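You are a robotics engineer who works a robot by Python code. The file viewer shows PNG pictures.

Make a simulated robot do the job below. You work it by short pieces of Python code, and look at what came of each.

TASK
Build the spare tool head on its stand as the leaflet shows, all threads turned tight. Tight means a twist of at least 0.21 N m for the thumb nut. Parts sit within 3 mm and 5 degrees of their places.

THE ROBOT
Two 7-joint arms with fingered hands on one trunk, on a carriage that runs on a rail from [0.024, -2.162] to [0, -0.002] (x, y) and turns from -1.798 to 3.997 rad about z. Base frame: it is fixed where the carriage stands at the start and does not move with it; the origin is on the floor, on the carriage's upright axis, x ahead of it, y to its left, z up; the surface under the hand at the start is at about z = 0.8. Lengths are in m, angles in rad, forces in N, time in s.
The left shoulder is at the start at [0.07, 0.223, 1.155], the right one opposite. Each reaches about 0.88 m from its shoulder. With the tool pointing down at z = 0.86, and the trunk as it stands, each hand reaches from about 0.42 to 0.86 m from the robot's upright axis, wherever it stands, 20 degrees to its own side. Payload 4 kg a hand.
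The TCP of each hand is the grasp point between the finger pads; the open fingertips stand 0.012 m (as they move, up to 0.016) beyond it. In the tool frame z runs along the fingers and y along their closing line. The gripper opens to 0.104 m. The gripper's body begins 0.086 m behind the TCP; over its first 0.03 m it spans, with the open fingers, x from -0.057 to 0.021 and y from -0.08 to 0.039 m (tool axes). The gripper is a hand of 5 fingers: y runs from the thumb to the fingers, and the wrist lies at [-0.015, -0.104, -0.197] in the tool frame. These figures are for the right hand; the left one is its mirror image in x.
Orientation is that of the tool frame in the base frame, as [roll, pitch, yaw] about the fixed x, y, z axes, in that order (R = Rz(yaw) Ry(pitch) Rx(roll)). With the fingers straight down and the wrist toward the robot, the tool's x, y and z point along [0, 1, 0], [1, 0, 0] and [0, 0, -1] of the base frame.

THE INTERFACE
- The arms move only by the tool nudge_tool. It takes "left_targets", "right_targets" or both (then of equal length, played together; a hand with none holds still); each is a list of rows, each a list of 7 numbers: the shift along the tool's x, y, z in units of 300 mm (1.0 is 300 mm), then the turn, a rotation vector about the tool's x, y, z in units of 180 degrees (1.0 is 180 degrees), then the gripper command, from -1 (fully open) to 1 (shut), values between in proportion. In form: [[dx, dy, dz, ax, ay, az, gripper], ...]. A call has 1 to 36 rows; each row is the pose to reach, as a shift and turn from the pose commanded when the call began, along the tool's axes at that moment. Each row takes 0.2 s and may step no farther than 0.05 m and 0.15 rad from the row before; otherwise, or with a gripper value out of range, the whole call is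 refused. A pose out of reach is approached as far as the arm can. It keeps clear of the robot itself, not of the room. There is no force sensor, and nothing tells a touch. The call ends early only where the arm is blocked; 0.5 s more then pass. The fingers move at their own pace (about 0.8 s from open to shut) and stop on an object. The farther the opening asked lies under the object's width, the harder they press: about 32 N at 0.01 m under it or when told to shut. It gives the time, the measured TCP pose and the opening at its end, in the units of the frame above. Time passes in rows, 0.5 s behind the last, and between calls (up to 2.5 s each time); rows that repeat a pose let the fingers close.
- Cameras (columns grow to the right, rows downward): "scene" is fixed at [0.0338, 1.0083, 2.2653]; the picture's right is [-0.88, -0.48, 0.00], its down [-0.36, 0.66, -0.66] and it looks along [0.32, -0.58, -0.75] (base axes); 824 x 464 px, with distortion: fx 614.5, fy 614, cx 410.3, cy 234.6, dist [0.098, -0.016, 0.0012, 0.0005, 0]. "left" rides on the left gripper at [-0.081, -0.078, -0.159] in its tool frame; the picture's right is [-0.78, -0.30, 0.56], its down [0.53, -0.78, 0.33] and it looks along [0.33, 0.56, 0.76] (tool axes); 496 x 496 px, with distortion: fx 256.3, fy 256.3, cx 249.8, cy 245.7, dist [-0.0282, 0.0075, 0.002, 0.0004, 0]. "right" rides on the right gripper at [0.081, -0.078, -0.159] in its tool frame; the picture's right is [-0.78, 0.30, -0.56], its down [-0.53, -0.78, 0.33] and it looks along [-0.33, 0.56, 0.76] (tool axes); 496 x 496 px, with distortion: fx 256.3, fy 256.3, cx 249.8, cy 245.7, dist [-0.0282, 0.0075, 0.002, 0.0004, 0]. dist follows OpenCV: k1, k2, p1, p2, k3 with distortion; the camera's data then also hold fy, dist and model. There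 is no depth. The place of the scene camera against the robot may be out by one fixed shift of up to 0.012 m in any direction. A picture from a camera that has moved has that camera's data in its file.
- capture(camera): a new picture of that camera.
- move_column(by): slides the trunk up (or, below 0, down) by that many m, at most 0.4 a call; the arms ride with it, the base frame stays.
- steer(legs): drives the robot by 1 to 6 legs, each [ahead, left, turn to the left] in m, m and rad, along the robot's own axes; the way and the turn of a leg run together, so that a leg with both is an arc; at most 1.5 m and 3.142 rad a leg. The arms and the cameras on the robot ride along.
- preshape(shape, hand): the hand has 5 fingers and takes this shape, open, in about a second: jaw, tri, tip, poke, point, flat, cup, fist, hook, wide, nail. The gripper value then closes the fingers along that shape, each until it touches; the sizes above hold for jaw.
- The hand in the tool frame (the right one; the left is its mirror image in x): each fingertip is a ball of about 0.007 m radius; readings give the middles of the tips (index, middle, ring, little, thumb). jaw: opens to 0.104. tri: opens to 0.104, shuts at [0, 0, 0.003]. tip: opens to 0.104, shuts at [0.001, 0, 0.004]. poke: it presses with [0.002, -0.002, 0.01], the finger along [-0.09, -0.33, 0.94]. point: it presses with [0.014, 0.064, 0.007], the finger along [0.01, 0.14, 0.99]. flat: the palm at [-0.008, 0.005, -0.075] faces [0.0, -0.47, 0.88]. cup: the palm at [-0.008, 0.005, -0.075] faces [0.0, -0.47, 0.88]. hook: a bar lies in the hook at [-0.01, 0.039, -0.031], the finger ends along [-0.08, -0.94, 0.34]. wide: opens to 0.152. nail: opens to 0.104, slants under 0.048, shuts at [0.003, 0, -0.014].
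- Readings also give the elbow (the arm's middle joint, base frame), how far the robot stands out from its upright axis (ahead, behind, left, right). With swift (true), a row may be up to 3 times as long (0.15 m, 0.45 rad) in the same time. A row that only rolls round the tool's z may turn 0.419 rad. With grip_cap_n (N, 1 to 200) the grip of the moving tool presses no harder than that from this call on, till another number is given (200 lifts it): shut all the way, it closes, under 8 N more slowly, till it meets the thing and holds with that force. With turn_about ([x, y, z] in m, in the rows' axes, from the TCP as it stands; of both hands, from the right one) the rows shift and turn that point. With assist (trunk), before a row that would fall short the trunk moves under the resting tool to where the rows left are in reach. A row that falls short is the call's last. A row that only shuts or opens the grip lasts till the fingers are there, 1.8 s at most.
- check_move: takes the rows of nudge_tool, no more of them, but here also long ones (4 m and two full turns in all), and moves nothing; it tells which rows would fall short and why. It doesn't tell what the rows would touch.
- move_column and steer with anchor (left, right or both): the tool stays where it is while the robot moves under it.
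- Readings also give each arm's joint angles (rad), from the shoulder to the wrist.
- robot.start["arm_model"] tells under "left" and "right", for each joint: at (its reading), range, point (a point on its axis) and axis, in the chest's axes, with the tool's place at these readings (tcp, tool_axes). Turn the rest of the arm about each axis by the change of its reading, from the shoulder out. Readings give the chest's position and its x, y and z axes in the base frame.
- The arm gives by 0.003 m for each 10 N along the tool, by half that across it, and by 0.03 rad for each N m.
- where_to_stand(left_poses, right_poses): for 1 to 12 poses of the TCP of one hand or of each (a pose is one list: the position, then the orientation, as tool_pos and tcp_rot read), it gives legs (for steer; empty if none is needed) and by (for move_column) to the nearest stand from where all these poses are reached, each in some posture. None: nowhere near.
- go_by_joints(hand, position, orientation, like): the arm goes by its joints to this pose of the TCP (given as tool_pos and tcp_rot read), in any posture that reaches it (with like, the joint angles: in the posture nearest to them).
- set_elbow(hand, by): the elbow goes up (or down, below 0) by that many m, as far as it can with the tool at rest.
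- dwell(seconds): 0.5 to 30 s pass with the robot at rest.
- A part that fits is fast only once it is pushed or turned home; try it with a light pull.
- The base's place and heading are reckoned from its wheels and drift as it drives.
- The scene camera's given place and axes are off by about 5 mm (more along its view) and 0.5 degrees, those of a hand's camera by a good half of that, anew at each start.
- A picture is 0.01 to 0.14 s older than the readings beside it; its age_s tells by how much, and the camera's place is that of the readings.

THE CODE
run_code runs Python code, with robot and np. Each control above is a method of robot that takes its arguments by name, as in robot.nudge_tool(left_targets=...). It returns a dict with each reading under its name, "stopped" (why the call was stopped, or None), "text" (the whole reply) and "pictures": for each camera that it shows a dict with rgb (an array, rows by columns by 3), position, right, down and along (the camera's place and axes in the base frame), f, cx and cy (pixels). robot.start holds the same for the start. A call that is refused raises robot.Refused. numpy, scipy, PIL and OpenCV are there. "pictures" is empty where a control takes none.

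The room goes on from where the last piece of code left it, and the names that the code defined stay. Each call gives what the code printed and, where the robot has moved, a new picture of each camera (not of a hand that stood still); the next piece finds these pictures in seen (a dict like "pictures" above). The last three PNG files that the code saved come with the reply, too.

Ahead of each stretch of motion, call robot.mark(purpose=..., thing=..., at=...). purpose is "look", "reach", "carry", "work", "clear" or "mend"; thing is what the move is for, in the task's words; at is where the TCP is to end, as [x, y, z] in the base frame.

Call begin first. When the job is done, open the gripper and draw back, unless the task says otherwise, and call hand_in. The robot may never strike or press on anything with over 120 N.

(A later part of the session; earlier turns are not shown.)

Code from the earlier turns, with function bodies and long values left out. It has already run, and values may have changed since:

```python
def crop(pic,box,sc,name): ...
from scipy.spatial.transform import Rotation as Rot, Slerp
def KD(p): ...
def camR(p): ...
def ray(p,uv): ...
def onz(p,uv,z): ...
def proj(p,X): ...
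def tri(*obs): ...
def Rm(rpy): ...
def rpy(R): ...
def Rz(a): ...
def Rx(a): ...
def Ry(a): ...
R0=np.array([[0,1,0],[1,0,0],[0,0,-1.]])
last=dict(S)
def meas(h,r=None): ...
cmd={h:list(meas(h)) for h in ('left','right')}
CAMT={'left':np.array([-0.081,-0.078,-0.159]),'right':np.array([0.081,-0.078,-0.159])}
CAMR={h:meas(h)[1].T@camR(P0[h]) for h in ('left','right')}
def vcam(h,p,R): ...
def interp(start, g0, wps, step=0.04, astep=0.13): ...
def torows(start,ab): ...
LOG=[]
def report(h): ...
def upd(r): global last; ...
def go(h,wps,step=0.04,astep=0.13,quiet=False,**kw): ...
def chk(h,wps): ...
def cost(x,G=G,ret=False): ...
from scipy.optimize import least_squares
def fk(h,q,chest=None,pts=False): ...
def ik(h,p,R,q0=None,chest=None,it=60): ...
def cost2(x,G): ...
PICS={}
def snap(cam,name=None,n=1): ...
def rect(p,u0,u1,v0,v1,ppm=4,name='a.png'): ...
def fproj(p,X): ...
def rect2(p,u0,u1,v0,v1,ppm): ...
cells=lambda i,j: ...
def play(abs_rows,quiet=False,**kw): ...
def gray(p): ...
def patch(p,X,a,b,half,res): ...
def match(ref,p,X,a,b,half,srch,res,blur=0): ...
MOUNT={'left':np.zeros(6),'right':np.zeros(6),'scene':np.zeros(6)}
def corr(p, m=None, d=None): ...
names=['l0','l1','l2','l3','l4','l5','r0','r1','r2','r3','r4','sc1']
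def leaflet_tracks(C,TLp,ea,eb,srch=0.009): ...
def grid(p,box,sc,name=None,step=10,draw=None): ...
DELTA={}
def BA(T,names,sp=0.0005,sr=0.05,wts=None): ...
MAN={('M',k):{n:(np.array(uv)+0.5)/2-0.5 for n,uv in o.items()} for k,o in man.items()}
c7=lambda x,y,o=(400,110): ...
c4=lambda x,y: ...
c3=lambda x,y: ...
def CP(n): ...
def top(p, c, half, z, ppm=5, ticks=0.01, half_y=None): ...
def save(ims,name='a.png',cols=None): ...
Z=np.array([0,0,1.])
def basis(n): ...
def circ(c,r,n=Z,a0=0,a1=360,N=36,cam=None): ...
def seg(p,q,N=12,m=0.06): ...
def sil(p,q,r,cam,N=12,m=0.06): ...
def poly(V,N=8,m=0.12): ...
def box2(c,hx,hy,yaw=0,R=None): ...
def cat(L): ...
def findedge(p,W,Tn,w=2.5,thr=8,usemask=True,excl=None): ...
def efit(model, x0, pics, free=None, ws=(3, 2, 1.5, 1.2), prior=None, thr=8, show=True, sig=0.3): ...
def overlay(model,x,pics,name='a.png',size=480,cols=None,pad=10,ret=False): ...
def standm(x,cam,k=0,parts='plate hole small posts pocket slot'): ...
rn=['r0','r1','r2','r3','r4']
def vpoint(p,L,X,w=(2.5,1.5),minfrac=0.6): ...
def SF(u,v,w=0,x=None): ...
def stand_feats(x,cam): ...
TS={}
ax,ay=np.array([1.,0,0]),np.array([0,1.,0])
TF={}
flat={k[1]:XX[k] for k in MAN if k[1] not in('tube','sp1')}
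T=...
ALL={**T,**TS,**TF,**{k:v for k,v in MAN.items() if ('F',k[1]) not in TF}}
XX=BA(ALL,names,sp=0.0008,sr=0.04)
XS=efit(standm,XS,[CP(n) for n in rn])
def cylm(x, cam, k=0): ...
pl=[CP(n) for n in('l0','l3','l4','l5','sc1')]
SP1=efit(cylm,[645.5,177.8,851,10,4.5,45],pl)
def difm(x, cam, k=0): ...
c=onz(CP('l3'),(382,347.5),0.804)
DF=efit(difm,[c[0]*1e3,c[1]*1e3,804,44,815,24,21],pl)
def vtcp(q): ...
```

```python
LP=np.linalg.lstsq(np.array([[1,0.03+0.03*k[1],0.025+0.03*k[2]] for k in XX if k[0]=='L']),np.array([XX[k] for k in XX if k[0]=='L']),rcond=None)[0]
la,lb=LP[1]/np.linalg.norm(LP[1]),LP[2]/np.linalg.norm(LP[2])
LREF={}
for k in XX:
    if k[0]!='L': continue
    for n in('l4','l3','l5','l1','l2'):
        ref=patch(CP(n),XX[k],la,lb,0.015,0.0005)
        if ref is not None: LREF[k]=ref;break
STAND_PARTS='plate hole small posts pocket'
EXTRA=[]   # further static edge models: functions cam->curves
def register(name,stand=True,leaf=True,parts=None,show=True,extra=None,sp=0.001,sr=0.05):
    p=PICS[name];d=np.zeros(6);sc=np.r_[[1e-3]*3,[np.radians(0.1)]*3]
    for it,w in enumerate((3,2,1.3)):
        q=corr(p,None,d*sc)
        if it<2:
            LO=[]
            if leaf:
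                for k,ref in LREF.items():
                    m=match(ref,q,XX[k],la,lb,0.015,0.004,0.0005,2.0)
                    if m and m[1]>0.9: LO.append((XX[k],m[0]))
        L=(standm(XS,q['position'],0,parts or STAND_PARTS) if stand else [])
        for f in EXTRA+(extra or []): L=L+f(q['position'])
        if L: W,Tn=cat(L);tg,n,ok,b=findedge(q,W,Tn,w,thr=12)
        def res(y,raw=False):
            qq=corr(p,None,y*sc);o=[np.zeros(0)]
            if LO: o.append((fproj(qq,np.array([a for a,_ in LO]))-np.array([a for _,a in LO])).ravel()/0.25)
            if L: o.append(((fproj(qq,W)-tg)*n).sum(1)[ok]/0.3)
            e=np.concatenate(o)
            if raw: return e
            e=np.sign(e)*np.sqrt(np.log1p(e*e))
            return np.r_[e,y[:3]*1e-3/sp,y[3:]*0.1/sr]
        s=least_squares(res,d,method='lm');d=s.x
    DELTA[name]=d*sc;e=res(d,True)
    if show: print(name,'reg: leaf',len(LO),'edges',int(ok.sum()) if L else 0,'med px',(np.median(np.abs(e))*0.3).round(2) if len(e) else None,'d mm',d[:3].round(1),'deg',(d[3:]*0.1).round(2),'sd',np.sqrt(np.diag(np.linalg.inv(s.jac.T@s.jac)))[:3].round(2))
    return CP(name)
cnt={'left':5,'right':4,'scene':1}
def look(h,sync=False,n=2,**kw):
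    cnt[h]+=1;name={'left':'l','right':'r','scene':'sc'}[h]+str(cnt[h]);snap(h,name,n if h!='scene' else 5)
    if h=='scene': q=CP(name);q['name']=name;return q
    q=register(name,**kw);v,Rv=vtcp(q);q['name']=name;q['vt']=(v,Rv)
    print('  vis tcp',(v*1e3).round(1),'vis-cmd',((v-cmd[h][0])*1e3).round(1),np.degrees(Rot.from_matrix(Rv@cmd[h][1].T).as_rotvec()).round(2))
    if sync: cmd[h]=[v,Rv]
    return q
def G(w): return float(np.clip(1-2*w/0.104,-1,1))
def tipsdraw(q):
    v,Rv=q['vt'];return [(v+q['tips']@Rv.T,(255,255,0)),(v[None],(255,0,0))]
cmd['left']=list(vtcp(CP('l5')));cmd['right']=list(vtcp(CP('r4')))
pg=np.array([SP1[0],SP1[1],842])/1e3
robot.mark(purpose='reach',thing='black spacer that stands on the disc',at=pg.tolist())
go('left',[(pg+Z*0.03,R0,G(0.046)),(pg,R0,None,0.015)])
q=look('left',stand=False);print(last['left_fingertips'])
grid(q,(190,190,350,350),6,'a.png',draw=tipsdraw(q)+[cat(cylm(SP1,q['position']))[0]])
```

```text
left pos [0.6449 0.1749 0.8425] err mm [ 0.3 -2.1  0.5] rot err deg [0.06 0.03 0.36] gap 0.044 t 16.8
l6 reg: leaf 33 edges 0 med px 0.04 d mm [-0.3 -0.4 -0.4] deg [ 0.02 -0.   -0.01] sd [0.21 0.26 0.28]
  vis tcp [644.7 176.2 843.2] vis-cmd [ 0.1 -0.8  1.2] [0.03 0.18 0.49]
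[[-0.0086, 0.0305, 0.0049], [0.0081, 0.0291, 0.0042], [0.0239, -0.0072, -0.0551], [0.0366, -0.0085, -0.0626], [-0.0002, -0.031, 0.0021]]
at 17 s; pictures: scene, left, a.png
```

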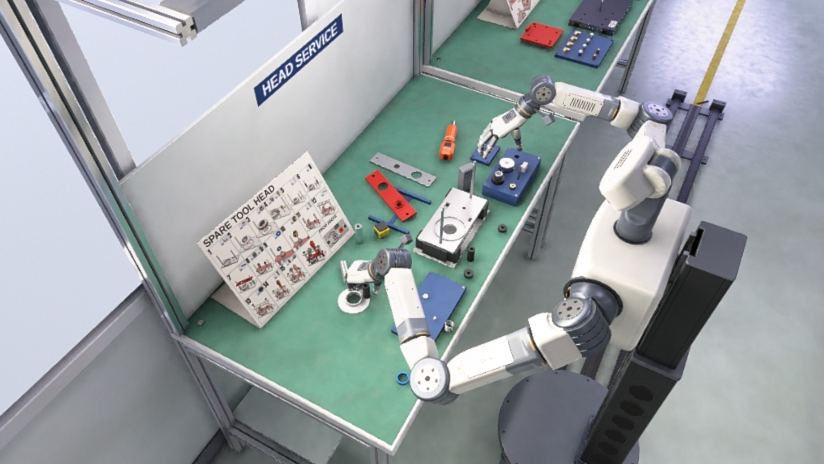

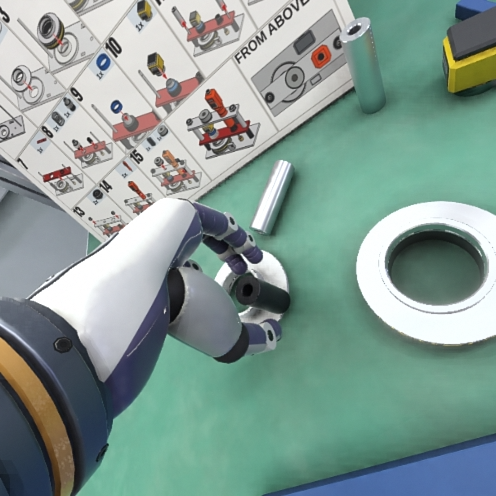

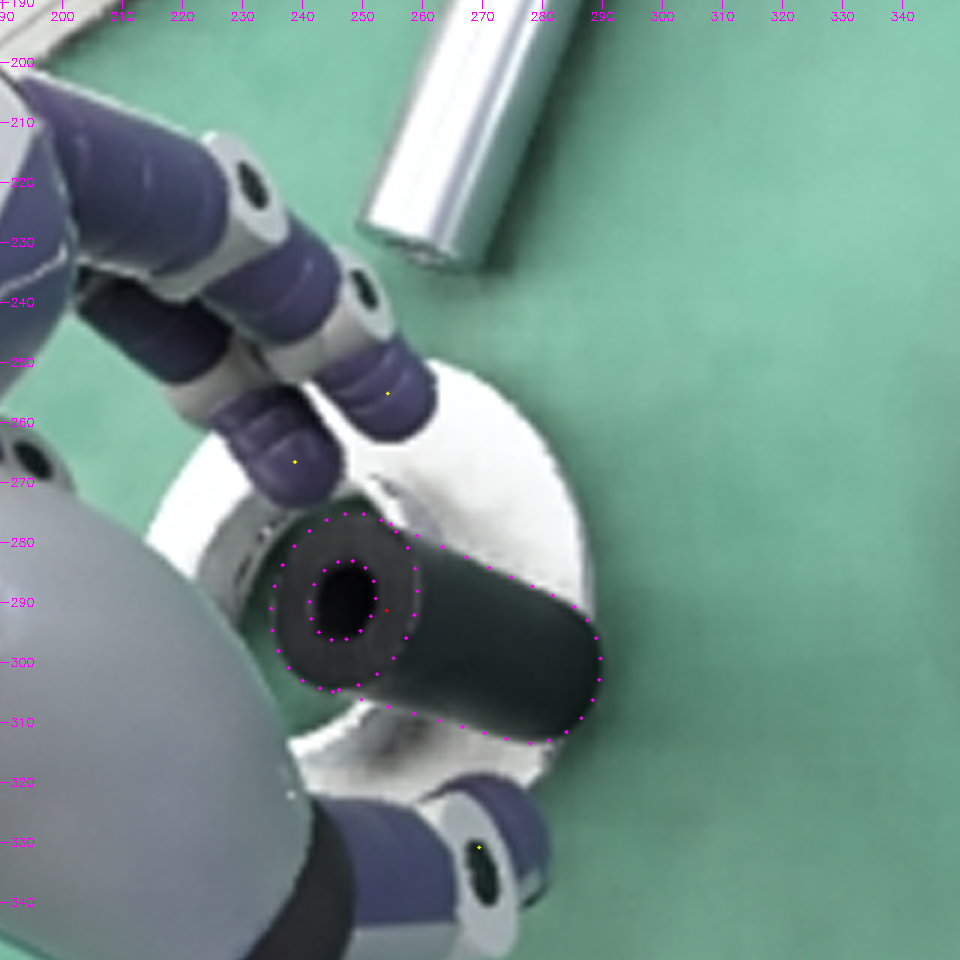

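```python
def shut(h,g=1.0,cap=12,n=1):
    p,R=cmd[h];r=play({h:[(p.copy(),R.copy(),g)]*n},grip_cap_n=cap);print(np.array(last[h+'_fingertips'])[[0,1,4]].round(4).tolist());return r
def cylt(x,cam,k=0,hole=True):
    # x,y,ztop,r,rhole,len,tilt about x, tilt about y (deg)
    c=x[:3]/1e3;n=Rx(x[6])@Ry(x[7])@Z;b=c-n*x[5]/1e3
    return [circ(c,x[3]/1e3,n,N=24),circ(c,x[4]/1e3,n,N=14),circ(b,x[3]/1e3,n,a0=-80,a1=80,N=12,cam=cam)]+sil(c,b,x[3]/1e3,cam,12)
shut('left',1.0,12)
q=look('left',stand=False)
x=efit(cylt,np.r_[SP1,0,0],[q],free=[0,1,6,7],ws=(4,3,2,1.2))
ims=overlay(cylt,x,[q],ret=True,size=700,pad=25)
robot.mark(purpose='carry',thing='black spacer, off the disc',at=[0.575,0.155,0.839])
go('left',[(pg+Z*0.02,R0,None,0.01)])
q=look('left',stand=False);print(last['left_fingertips'])
x2=efit(cylt,x+np.r_[0,0,20,0,0,0,0,0],[q],free=[0,1,6,7],ws=(4,3,2,1.2))
save(ims+overlay(cylt,x2,[q],ret=True,size=700,pad=25))
```

```text
left pos [0.6448 0.1749 0.8426] err mm [ 0.2 -2.1  0.6] rot err deg [0.06 0.03 0.36] gap 0.0146 t 18.7
[[-0.0087, 0.0132, 0.0038], [0.0093, 0.0146, 0.0046], [0.0007, -0.0152, 0.0036]]
l7 reg: leaf 33 edges 0 med px 0.04 d mm [-0.4 -0.4 -0.3] deg [ 0.02 -0.01 -0.01] sd [0.21 0.26 0.28]
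  vis tcp [644.6 176.1 843.5] vis-cmd [-0.  -0.8  1.5] [0.04 0.17 0.48]
fit [646.59 177.39 852.09  10.78   4.89  49.47   0.75   1.56] 
 sd [0.08 0.09 0.   0.   0.   0.   0.18 0.17] n [65] med px 0.18
left pos [0.6447 0.1758 0.8621] err mm [ 0.1 -1.2  0.1] rot err deg [0.06 0.03 0.36] gap 0.0141 t 19.6
l8 reg: leaf 38 edges 0 med px 0.03 d mm [0.2 0.3 0.7] deg [ 0.03 -0.02 -0.  ] sd [0.2  0.27 0.28]
  vis tcp [643.8 177.4 863.4] vis-cmd [-0.9  0.5  1.4] [-0.02  0.08  0.4 ]
[[-0.0087, 0.0132, 0.0038], [0.0093, 0.0146, 0.0046], [0.0256, -0.0057, -0.0639], [0.037, -0.0054, -0.0706], [0.0007, -0.0152, 0.0036]]
fit [645.8  178.58 872.09  10.78   4.89  49.47   0.8    1.62] 
 sd [0.08 0.08 0.   0.   0.   0.   0.16 0.17] n [68] med px 0.16
at 20 s; pictures: scene, left, a.png
```

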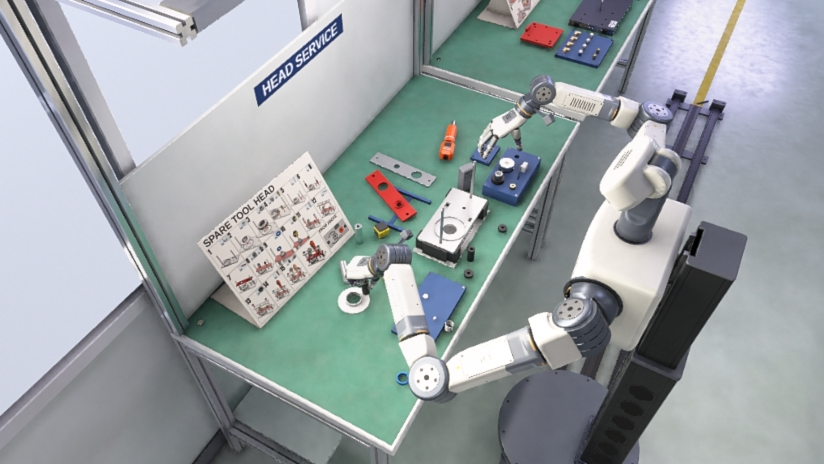

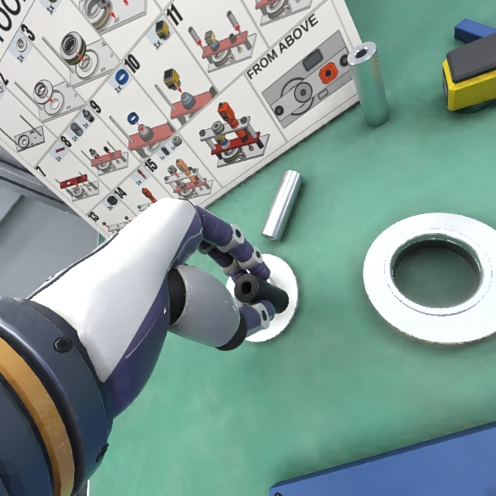

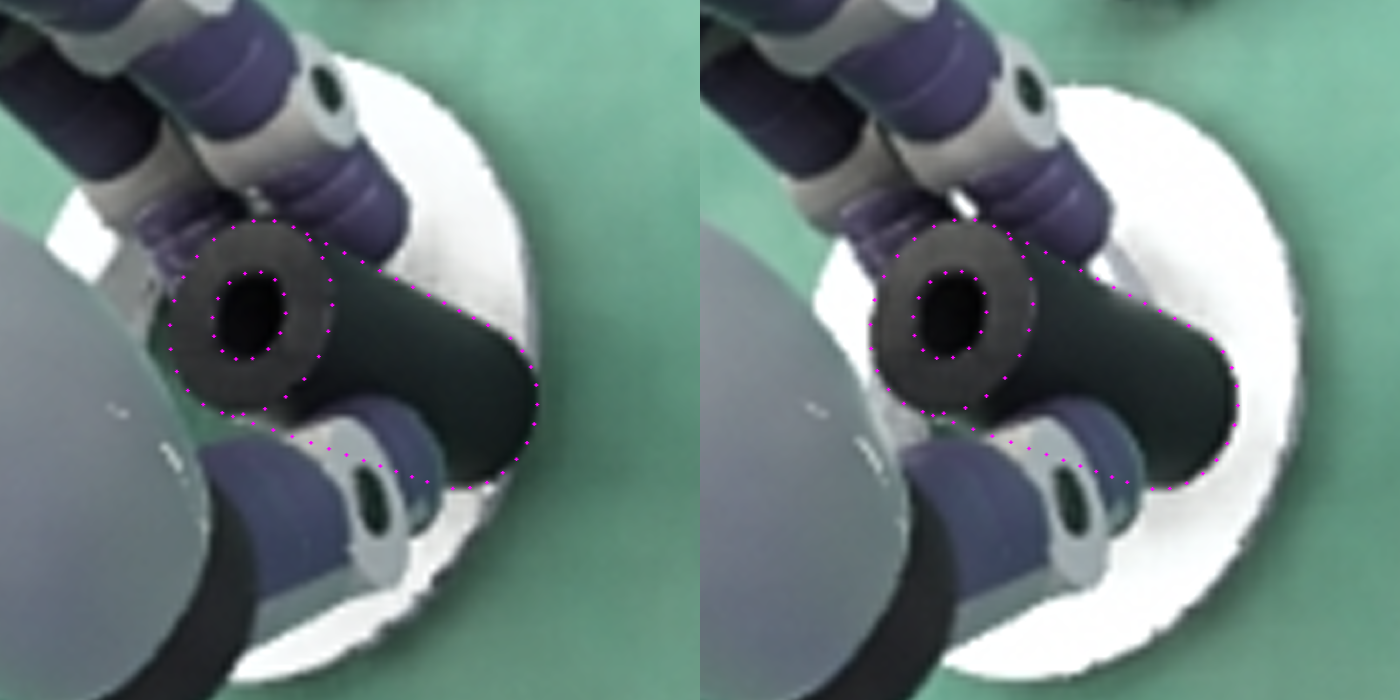

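```python
Rp=Rx(-0.8)@Ry(-1.6)@R0
pp=np.array([0.575,0.155,0.8388])
go('left',[(pp+Z*0.018,Rp,None),(pp+Z*0.004,Rp,None),(pp,Rp,None,0.002)])
robot.mark(purpose='clear',thing='black spacer',at=(pp+Z*0.05).tolist())
shut('left',G(0.045),12)
q=look('left',stand=False)
x=efit(cylt,[576,156,849.3,10.78,4.89,49.5,0,0],[q],free=[0,1,2],ws=(4,3,2,1.2))
ims=overlay(cylt,x,[q],ret=True,size=600,pad=25)
robot.mark(purpose='reach',thing='disc of step 2',at=[0.669,0.207,0.87])
RD=Rx(10)@R0
go('left',[(pp+Z*0.035,Rp,None),((0.655,0.2,0.885),RD,G(0.07))],step=0.03)
q2=look('left',stand=False);sc2=look('scene')
pl=[CP(n) for n in('l3','l4','l5')]+[q2,sc2]
save(ims+overlay(difm,DF,[q2,sc2],ret=True,size=600))
```

```text
left pos [0.5743 0.1542 0.8397] err mm [-0.7 -0.8  0.9] rot err deg [-0.    0.36  0.41] gap 0.0133 t 21.0
left pos [0.5743 0.1542 0.8402] err mm [-0.7 -0.8  1.4] rot err deg [-0.    0.36  0.41] gap 0.0451 t 22.5
[[-0.009, 0.0305, 0.0039], [0.0087, 0.0303, 0.0046], [0.0001, -0.0301, 0.0028]]
l9 reg: leaf 39 edges 0 med px 0.04 d mm [-0.5  0.5  1.4] deg [-0.03 -0.04  0.03] sd [0.27 0.3  0.33]
  vis tcp [574.6 155.7 840.9] vis-cmd [-0.4  0.7  2.1] [0.05 0.39 0.42]
fit [575.53 156.71 847.99  10.78   4.89  49.5    0.     0.  ] 
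 sd [0.2  0.19 0.39 0.   0.   0.   0.   0.  ] n [74] med px 0.11
left pos [0.6562 0.1993 0.8865] err mm [ 1.2 -0.7  1.5] rot err deg [-0.26  0.37  0.19] gap 0.0702 t 24.2
l10 reg: leaf 48 edges 0 med px 0.04 d mm [ 1.2 -1.4  0.3] deg [-0.01 -0.01 -0.04] sd [0.18 0.24 0.27]
  vis tcp [656.  199.1 885.8] vis-cmd [ 1.  -0.9  0.8] [-0.13  0.23  0.29]
at 24 s; pictures: scene, left, a.png
```

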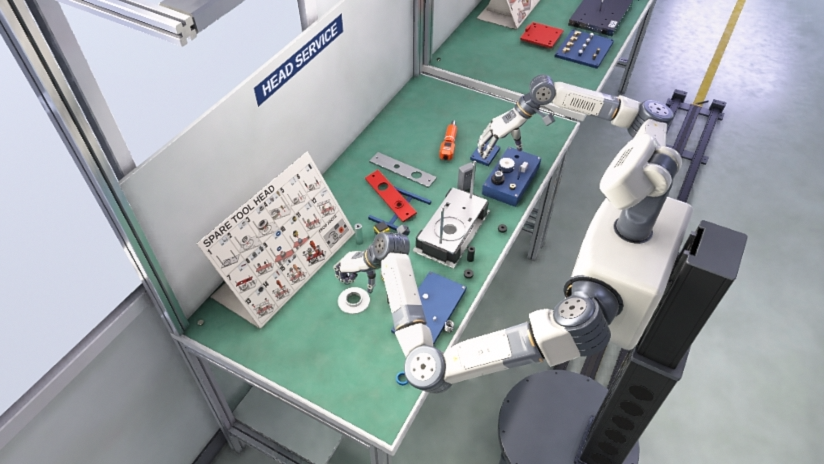

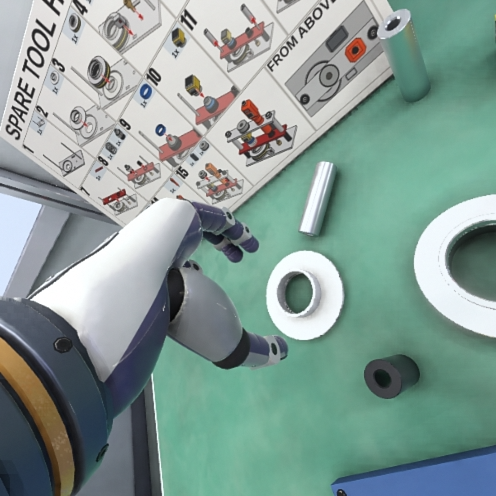

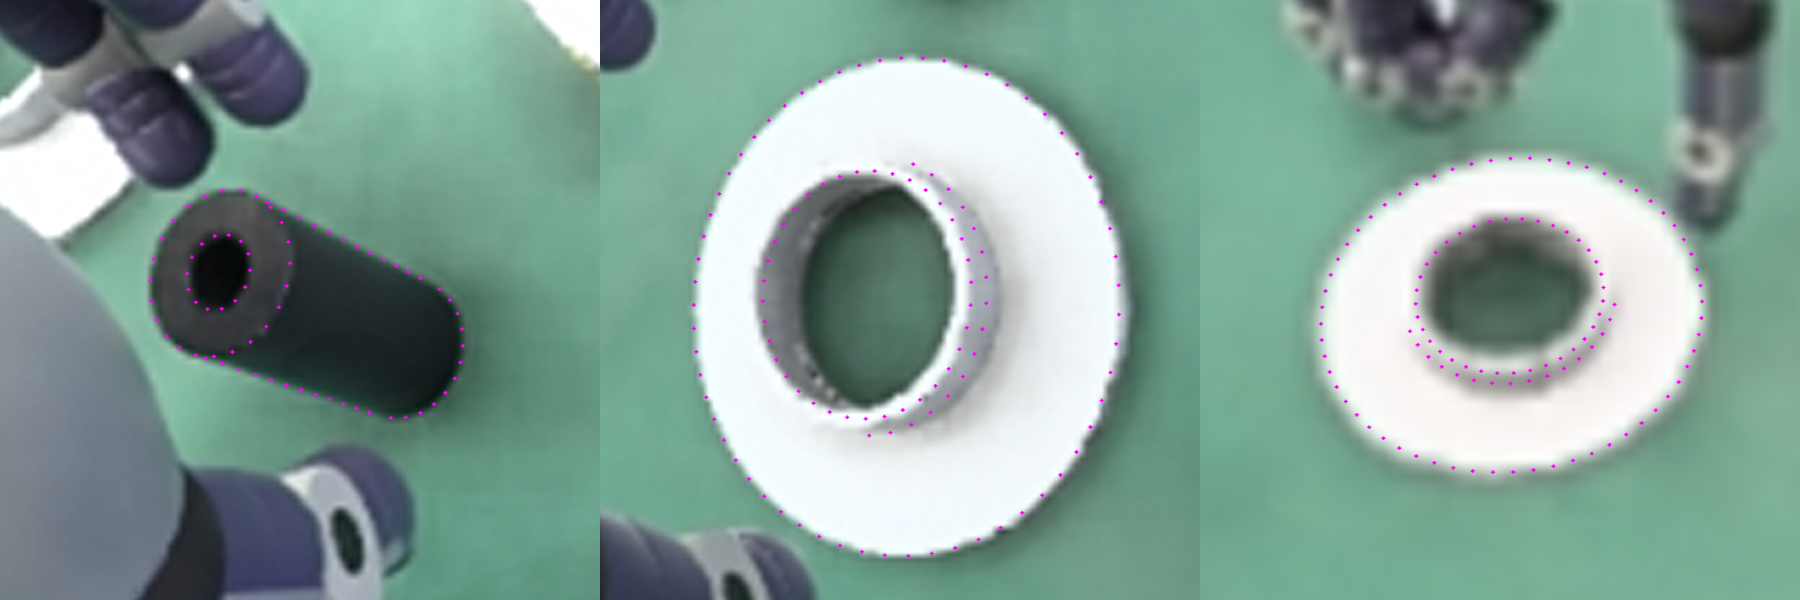

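```python
def difm(x,cam,k=0):
    # x,y,z rim top,r rim,z boss top,r boss,r hole,thick
    c=np.r_[x[:2],x[2]]/1e3;t=np.r_[x[:2],x[4]]/1e3
    return [circ(c,x[3]/1e3,a0=100,a1=260,N=30,cam=cam),circ(c-Z*x[7]/1e3,x[3]/1e3,a0=-80,a1=80,N=30,cam=cam),circ(t,x[6]/1e3,N=36),circ(t,x[5]/1e3,a0=-60,a1=60,N=14,cam=cam),circ(c,x[5]/1e3,a0=-60,a1=60,N=14,cam=cam),circ(c-Z*x[7]/1e3,x[6]/1e3,a0=130,a1=230,N=12,cam=cam)]
pl=[q2,CP('l4'),CP('l3'),CP('r4'),CP('r3')]
DF=efit(difm,[669,206.9,802.6,45,812.5,24,21,2.5],pl,ws=(1.5,1.2,1))
def ringm(x,cam,k=0):
    # x,y,z body top,r,z collar top,r collar,r hole,z bottom
    f=lambda z:np.r_[x[:2],z]/1e3
    return [circ(f(x[2]),x[3]/1e3,N=60),circ(f(x[4]),x[6]/1e3,N=36),circ(f(x[4]),x[5]/1e3,a0=-60,a1=60,N=14,cam=cam),circ(f(x[2]),x[5]/1e3,a0=-50,a1=50,N=12,cam=cam)]
pr=[CP(n) for n in('l5','l6','l9','r2','r4','sc1')]
c=onz(CP('l5'),(439,290),0.82);print(c)
RG=efit(ringm,[c[0]*1e3,c[1]*1e3,820,45,828,28,25,800],pr,ws=(5,4,3,2,1.2))
save(overlay(difm,DF,pl[:2],ret=True,size=470)+overlay(ringm,RG,pr,ret=True,size=470),'a.png',4)
def postm(x,cam,k=0):
    o=[]
    for v in(XS[11],XS[12]):
        o.append(circ(SF(0,v,x[0]),x[1]/1e3,N=16));o.append(circ(SF(0,v,x[2]),0.004,a0=-70,a1=70,N=8,cam=cam))
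    return o
print(tri((CP('r0'),c4(235,387)),(CP('sc1'),c7(302,690))),tri((CP('r0'),c4(877,776)),(CP('r4'),(255.5,153.5)),(CP('r2'),(187,189))))
save([grid(CP('r4'),(225,135,275,185),12),grid(CP('r0'),(40,160,80,200),15),grid(CP('r3'),(130,35,180,85),12)],'b.png')
```

```text
fit [669.12 206.91 801.97  45.06 813.31  23.96  20.78   0.93] 
 sd [0.04 0.04 0.11 0.04 0.1  0.05 0.03 0.16] n [136, 117, 129, 104, 127] med px 0.15
[0.6055 0.0654 0.82  ]
fit [610.12  67.   817.45  45.03 826.34  28.9   24.97 800.  ] 
 sd [ 0.03  0.02  0.06  0.02  0.07  0.03  0.03 50.  ] n [108, 103, 121, 110, 110, 122] med px 0.21
(array([ 0.5315, -0.0612,  1.0069]), [array([-1.2,  1.3]), array([-0.5, -0.5])]) (array([ 0.5342, -0.2747,  1.0084]), [array([ 0.8, -0.3]), array([-1. ,  0.4]), array([-0.4, -0.5])])
at 24 s; pictures: a.png, b.png
```

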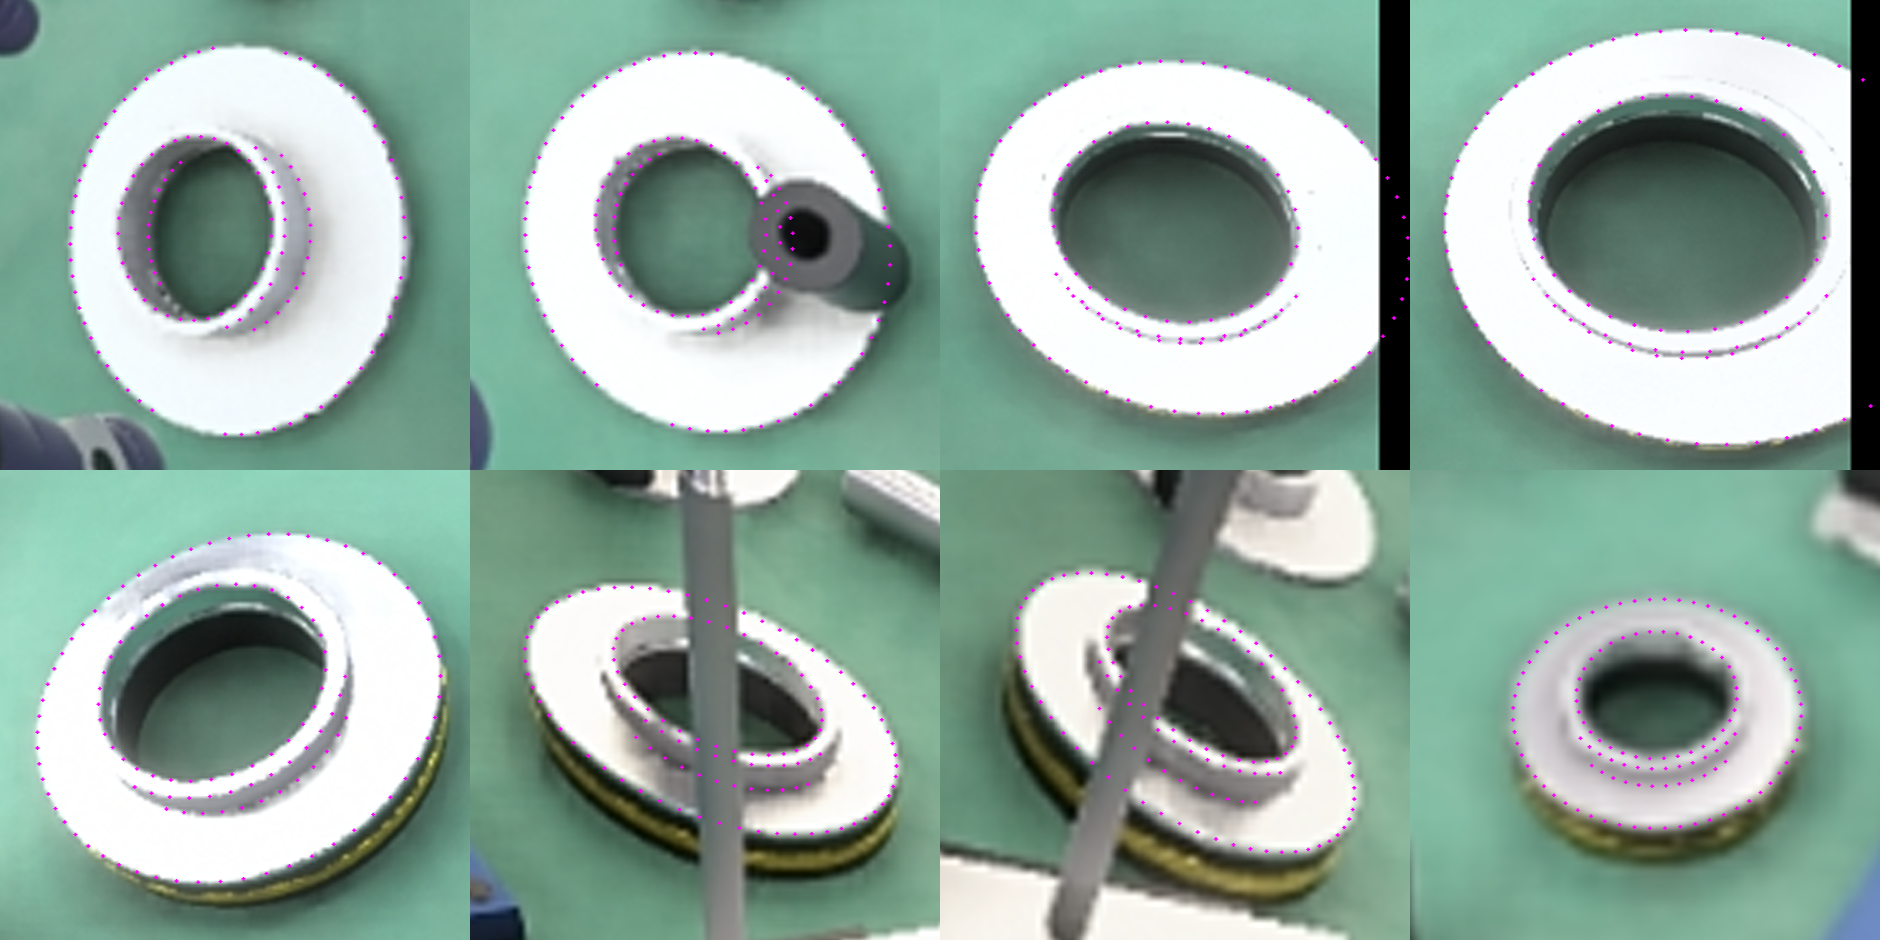

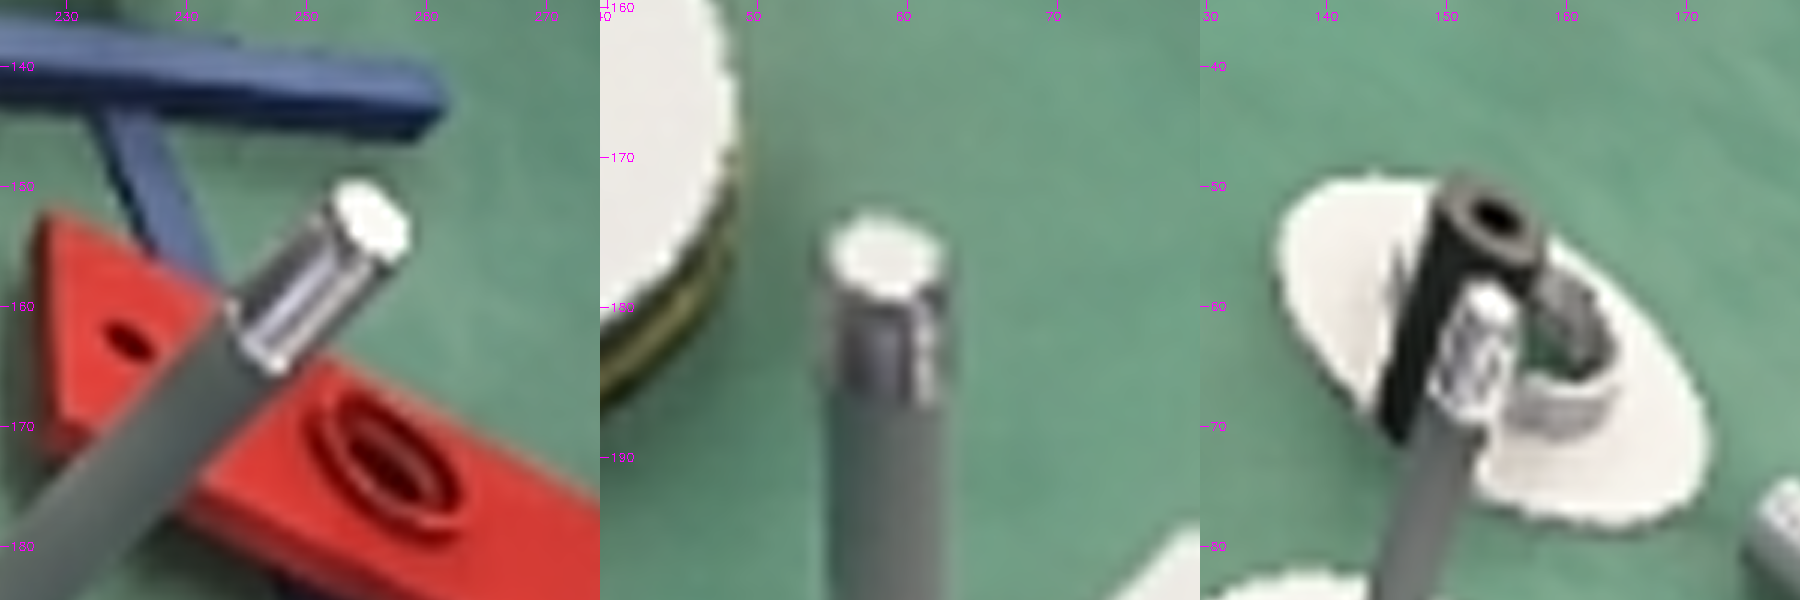

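```python
cmd['left']=list(q2['vt'])
RD=Rx(6)@Ry(-1.5)@R0
pg=np.array([0.6683,0.2058,0.8137])
robot.mark(purpose='reach',thing='disc of step 2',at=pg.tolist())
go('left',[(pg+Z*0.025,RD,G(0.062)),(pg+Z*0.004,RD,None,0.012),(pg,RD,None)])
q=look('left',stand=False);v,Rv=q['vt'];print((v+q['tips']@Rv.T)[[0,1,4]])
grid(q,(190,200,330,380),5,'a.png',draw=tipsdraw(q)+[cat(difm(DF,q['position']))[0]])
```

```text
left pos [0.6697 0.2053 0.8169] err mm [ 1.4 -0.5  3.2] rot err deg [ 0.07  0.03 -0.04] gap 0.0616 t 25.6
l11 reg: leaf 26 edges 0 med px 0.05 d mm [-0.2 -1.2  0.3] deg [-0.01 -0.01 -0.01] sd [0.22 0.24 0.26]
  vis tcp [669.  206.6 817.6] vis-cmd [0.7 0.8 3.9] [ 0.14  0.1  -0.05]
[[0.7067 0.1978 0.8134]
 [0.7069 0.2153 0.8156]
 [0.6305 0.2076 0.814 ]]
at 26 s; pictures: scene, left, a.png
```

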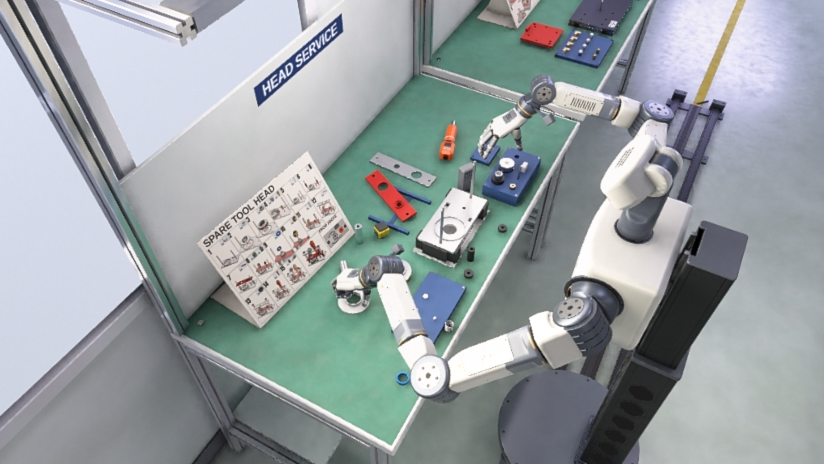

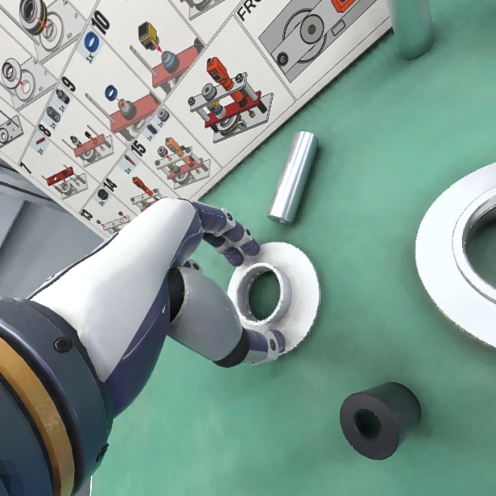

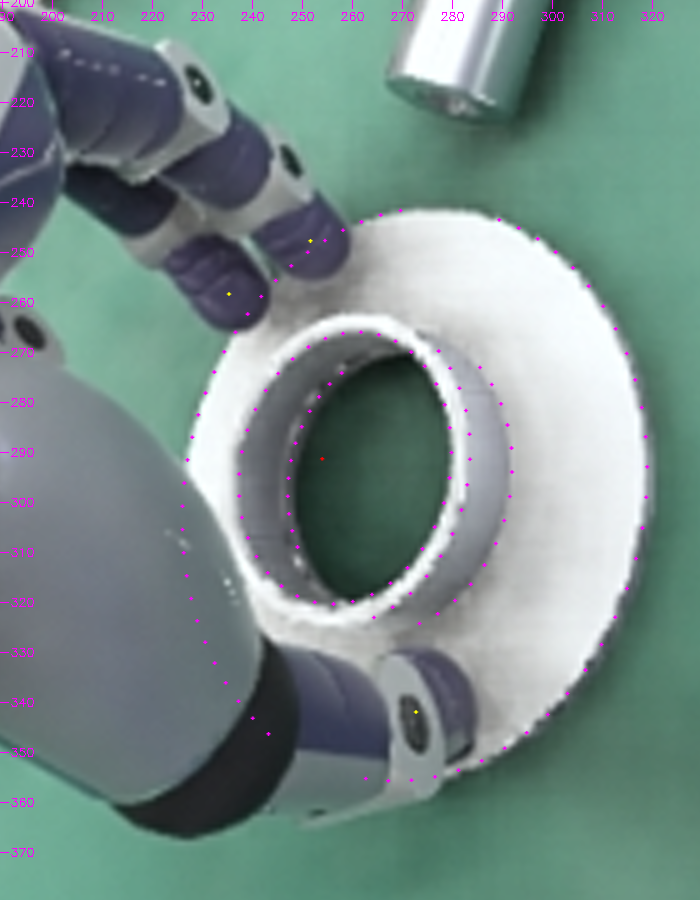

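```python
print(last['left_fingertips'],last['chest position'],last['left_joint angles'])
for r in LOG[-8:]: print(r['time_s'],r['chest position'],r['left_tool_pos'],r['left_fingertips'][4],r['right_tool_pos'])
qr_=look('right');sc=look('scene')
W=v+q['tips']@Rv.T
save([grid(qr_,(135,0,205,60),12,draw=[(W,(255,255,0))]),grid(sc,(325,255,395,320),11,draw=[(W,(255,255,0))])])
```

```text
[[-0.0092, 0.0376, 0.0041], [0.0085, 0.0378, 0.0038], [0.0247, -0.0073, -0.0554], [0.0356, -0.0082, -0.0615], [0.0005, -0.0386, 0.0027]] [-0.0007, -0.0021, 1.157] [0.923, 0.588, -1.005, 1.492, 0.508, -1.236, 0.745]
15.3 [-0.0002, -0.0014, 1.1519] [0.6437, 0.1764, 0.9241] [0.0003, -0.0381, 0.0027] [0.4893, -0.384, 0.9855]
16.8 [0.0001, -0.0017, 1.1521] [0.6449, 0.1749, 0.8425] [-0.0002, -0.031, 0.0021] [0.4897, -0.3841, 0.9852]
18.7 [0.0, -0.0015, 1.1521] [0.6448, 0.1749, 0.8426] [0.0007, -0.0152, 0.0036] [0.4895, -0.384, 0.9851]
19.6 [0.0001, -0.0015, 1.1521] [0.6447, 0.1758, 0.8621] [0.0007, -0.0152, 0.0036] [0.4895, -0.384, 0.9851]
21.0 [0.0002, -0.0023, 1.156] [0.5743, 0.1542, 0.8397] [-0.0004, -0.0163, 0.0028] [0.4897, -0.3841, 0.985]
22.5 [0.0, -0.0023, 1.156] [0.5743, 0.1542, 0.8402] [0.0001, -0.0301, 0.0028] [0.4895, -0.384, 0.9851]
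24.2 [0.0002, -0.0025, 1.156] [0.6562, 0.1993, 0.8865] [0.0008, -0.0419, 0.0028] [0.4897, -0.3841, 0.985]
25.6 [-0.0007, -0.0021, 1.157] [0.6697, 0.2053, 0.8169] [0.0005, -0.0386, 0.0027] [0.4881, -0.3842, 0.9854]
r5 reg: leaf 39 edges 204 med px 0.08 d mm [ 0.4  0.9 -0. ] deg [-0.   -0.    0.07] sd [0.13 0.12 0.26]
  vis tcp [ 489.1 -383.6  985. ] vis-cmd [-0.6 -0.3 -0.2] [ 0.05 -0.12 -0.03]
at 26 s; pictures: a.png
```

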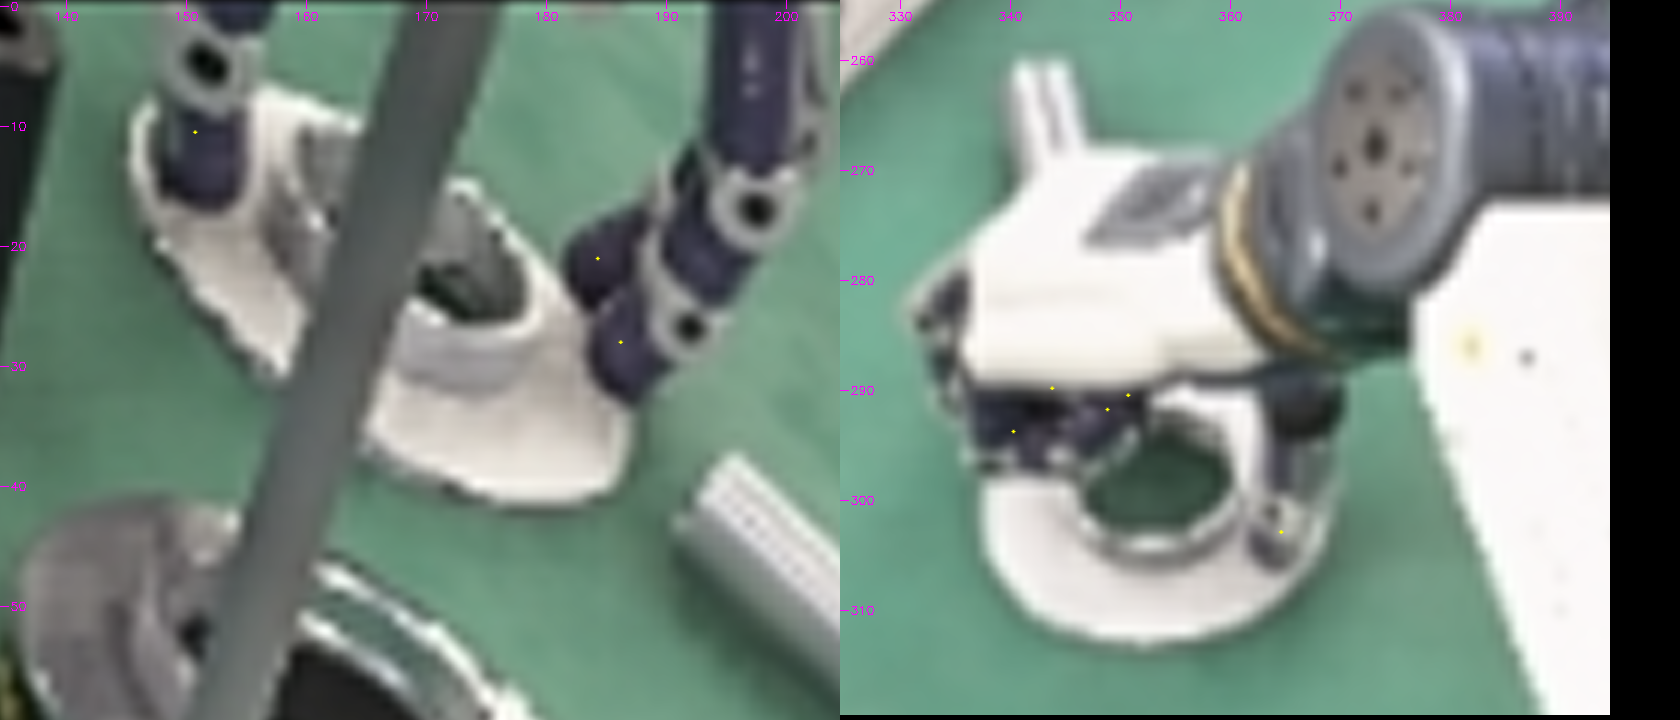

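```python
RD=Rx(6)@Ry(2)@R0
pg=np.array([0.6681,0.2054,0.8150])
go('left',[(pg,RD,None)])
q=look('left',stand=False);v,Rv=q['vt'];print((v+q['tips']@Rv.T)[[0,1,4]],last['chest position'])
shut('left',1.0,12)
q=look('left',stand=False);v,Rv=q['vt'];print((v+q['tips']@Rv.T)[[0,1,4]],last['chest position'])
qr_=look('right')
W=v+q['tips']@Rv.T
save([grid(q,(190,200,330,380),5,draw=tipsdraw(q)+[cat(difm(DF,q['position']))[0]]),grid(qr_,(135,0,205,60),12,draw=[(W,(255,255,0))])])
```

```text
left pos [0.6695 0.2042 0.8175] err mm [ 1.4 -1.2  2.5] rot err deg [ 0.02 -0.87  0.09] gap 0.0614 t 26.2
l12 reg: leaf 24 edges 0 med px 0.04 d mm [ 0.2 -0.6  1.5] deg [ 0.02 -0.03 -0.01] sd [0.23 0.24 0.26]
  vis tcp [669.3 206.1 818.2] vis-cmd [1.2 0.7 3.2] [ 0.03 -0.88  0.  ]
[[0.7068 0.1976 0.8124]
 [0.707  0.2151 0.8146]
 [0.6306 0.2056 0.8157]] [-0.0004, -0.0021, 1.1568]
left pos [0.6693 0.2054 0.8182] err mm [1.2 0.  3.2] rot err deg [ 0.13 -0.7   0.11] gap 0.0464 t 27.3
[[-0.009, 0.0295, 0.0041], [0.0088, 0.0245, 0.0035], [0.0003, -0.0352, 0.0027]]
l13 reg: leaf 23 edges 0 med px 0.04 d mm [1.1 0.  0.7] deg [ 0.08 -0.02 -0.05] sd [0.23 0.24 0.27]
  vis tcp [669.7 206.4 818.4] vis-cmd [1.6 1.  3.4] [ 0.04 -0.75  0.12]
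[[0.6991 0.198  0.8127]
 [0.6941 0.2156 0.8153]
 [0.6344 0.2067 0.8165]] [-0.0003, -0.0019, 1.1568]
r6 reg: leaf 39 edges 206 med px 0.09 d mm [ 0.4  0.9 -0. ] deg [-0.01  0.    0.07] sd [0.13 0.12 0.26]
  vis tcp [ 489.4 -383.4  984.9] vis-cmd [-0.3 -0.1 -0.3] [ 0.04 -0.09 -0.02]
at 27 s; pictures: scene, left, a.png
```

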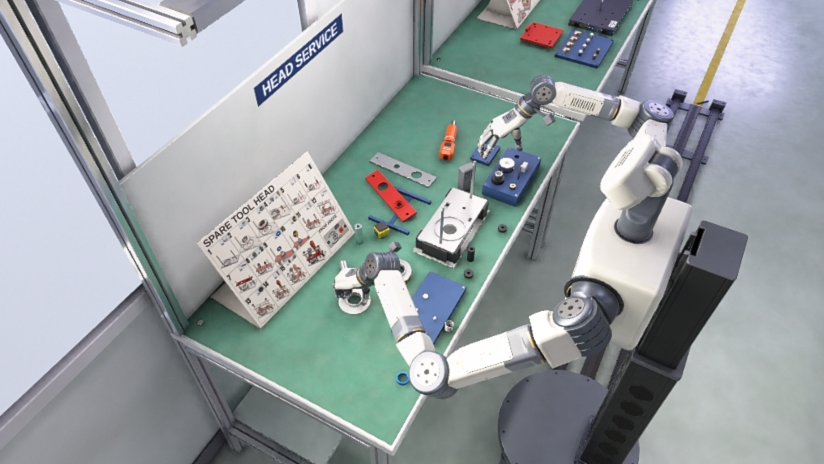

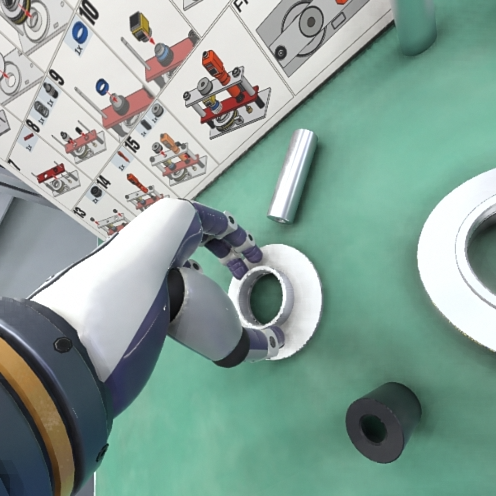

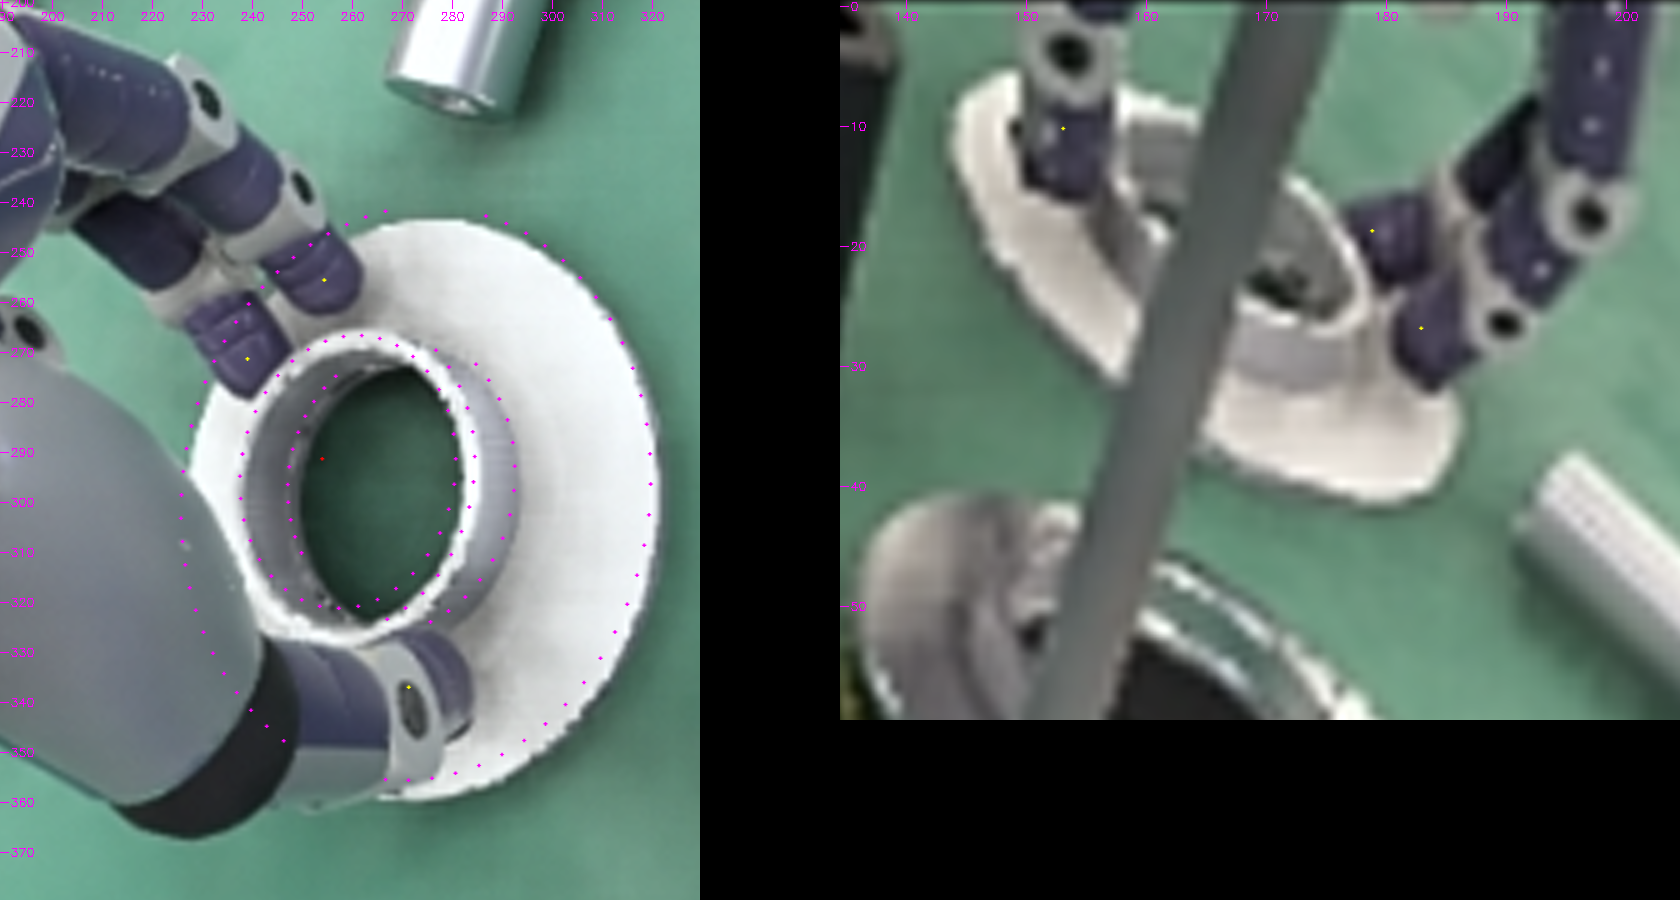

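```python
robot.mark(purpose='carry',thing='disc of step 2',at=[0.5325,-0.1245,0.875])
go('left',[(pg+Z*0.003,RD,None),(pg+Z*0.0045,RD,None,0.0008),(pg+Z*0.02,RD,None,0.008)])
q=look('left',stand=False);v,Rv=q['vt'];print((v+q['tips']@Rv.T)[[0,1,4]],last['chest position'],q['tips'][[0,1,4]])
qr_=look('right')
W=v+q['tips']@Rv.T
save([grid(q,(190,200,330,380),5,draw=tipsdraw(q)),grid(qr_,(135,0,205,60),12,draw=[(W,(255,255,0))])])
```

```text
left pos [0.6676 0.204  0.8347] err mm [-0.5 -1.4 -0.3] rot err deg [ 0.19 -0.13  0.05] gap 0.0388 t 28.8
l14 reg: leaf 25 edges 0 med px 0.05 d mm [ 0.5 -0.3  0.7] deg [ 0.   -0.02  0.  ] sd [0.22 0.24 0.27]
  vis tcp [668.6 205.5 834.5] vis-cmd [ 0.5  0.1 -0.5] [ 0.27 -0.09  0.05]
[[0.6913 0.1966 0.829 ]
 [0.6923 0.2151 0.8309]
 [0.6343 0.2056 0.8322]] [-0.0008, -0.0025, 1.1559] [[-0.0095  0.0228  0.0037]
 [ 0.0091  0.0238  0.0038]
 [-0.0002 -0.0342  0.0034]]
r7 reg: leaf 39 edges 205 med px 0.08 d mm [ 0.9  1.  -0.1] deg [-0.03 -0.02 -0.  ] sd [0.13 0.12 0.26]
  vis tcp [ 490.  -383.   984.5] vis-cmd [ 0.3  0.2 -0.7] [ 0.05 -0.07 -0.02]
at 29 s; pictures: scene, left, a.png
```

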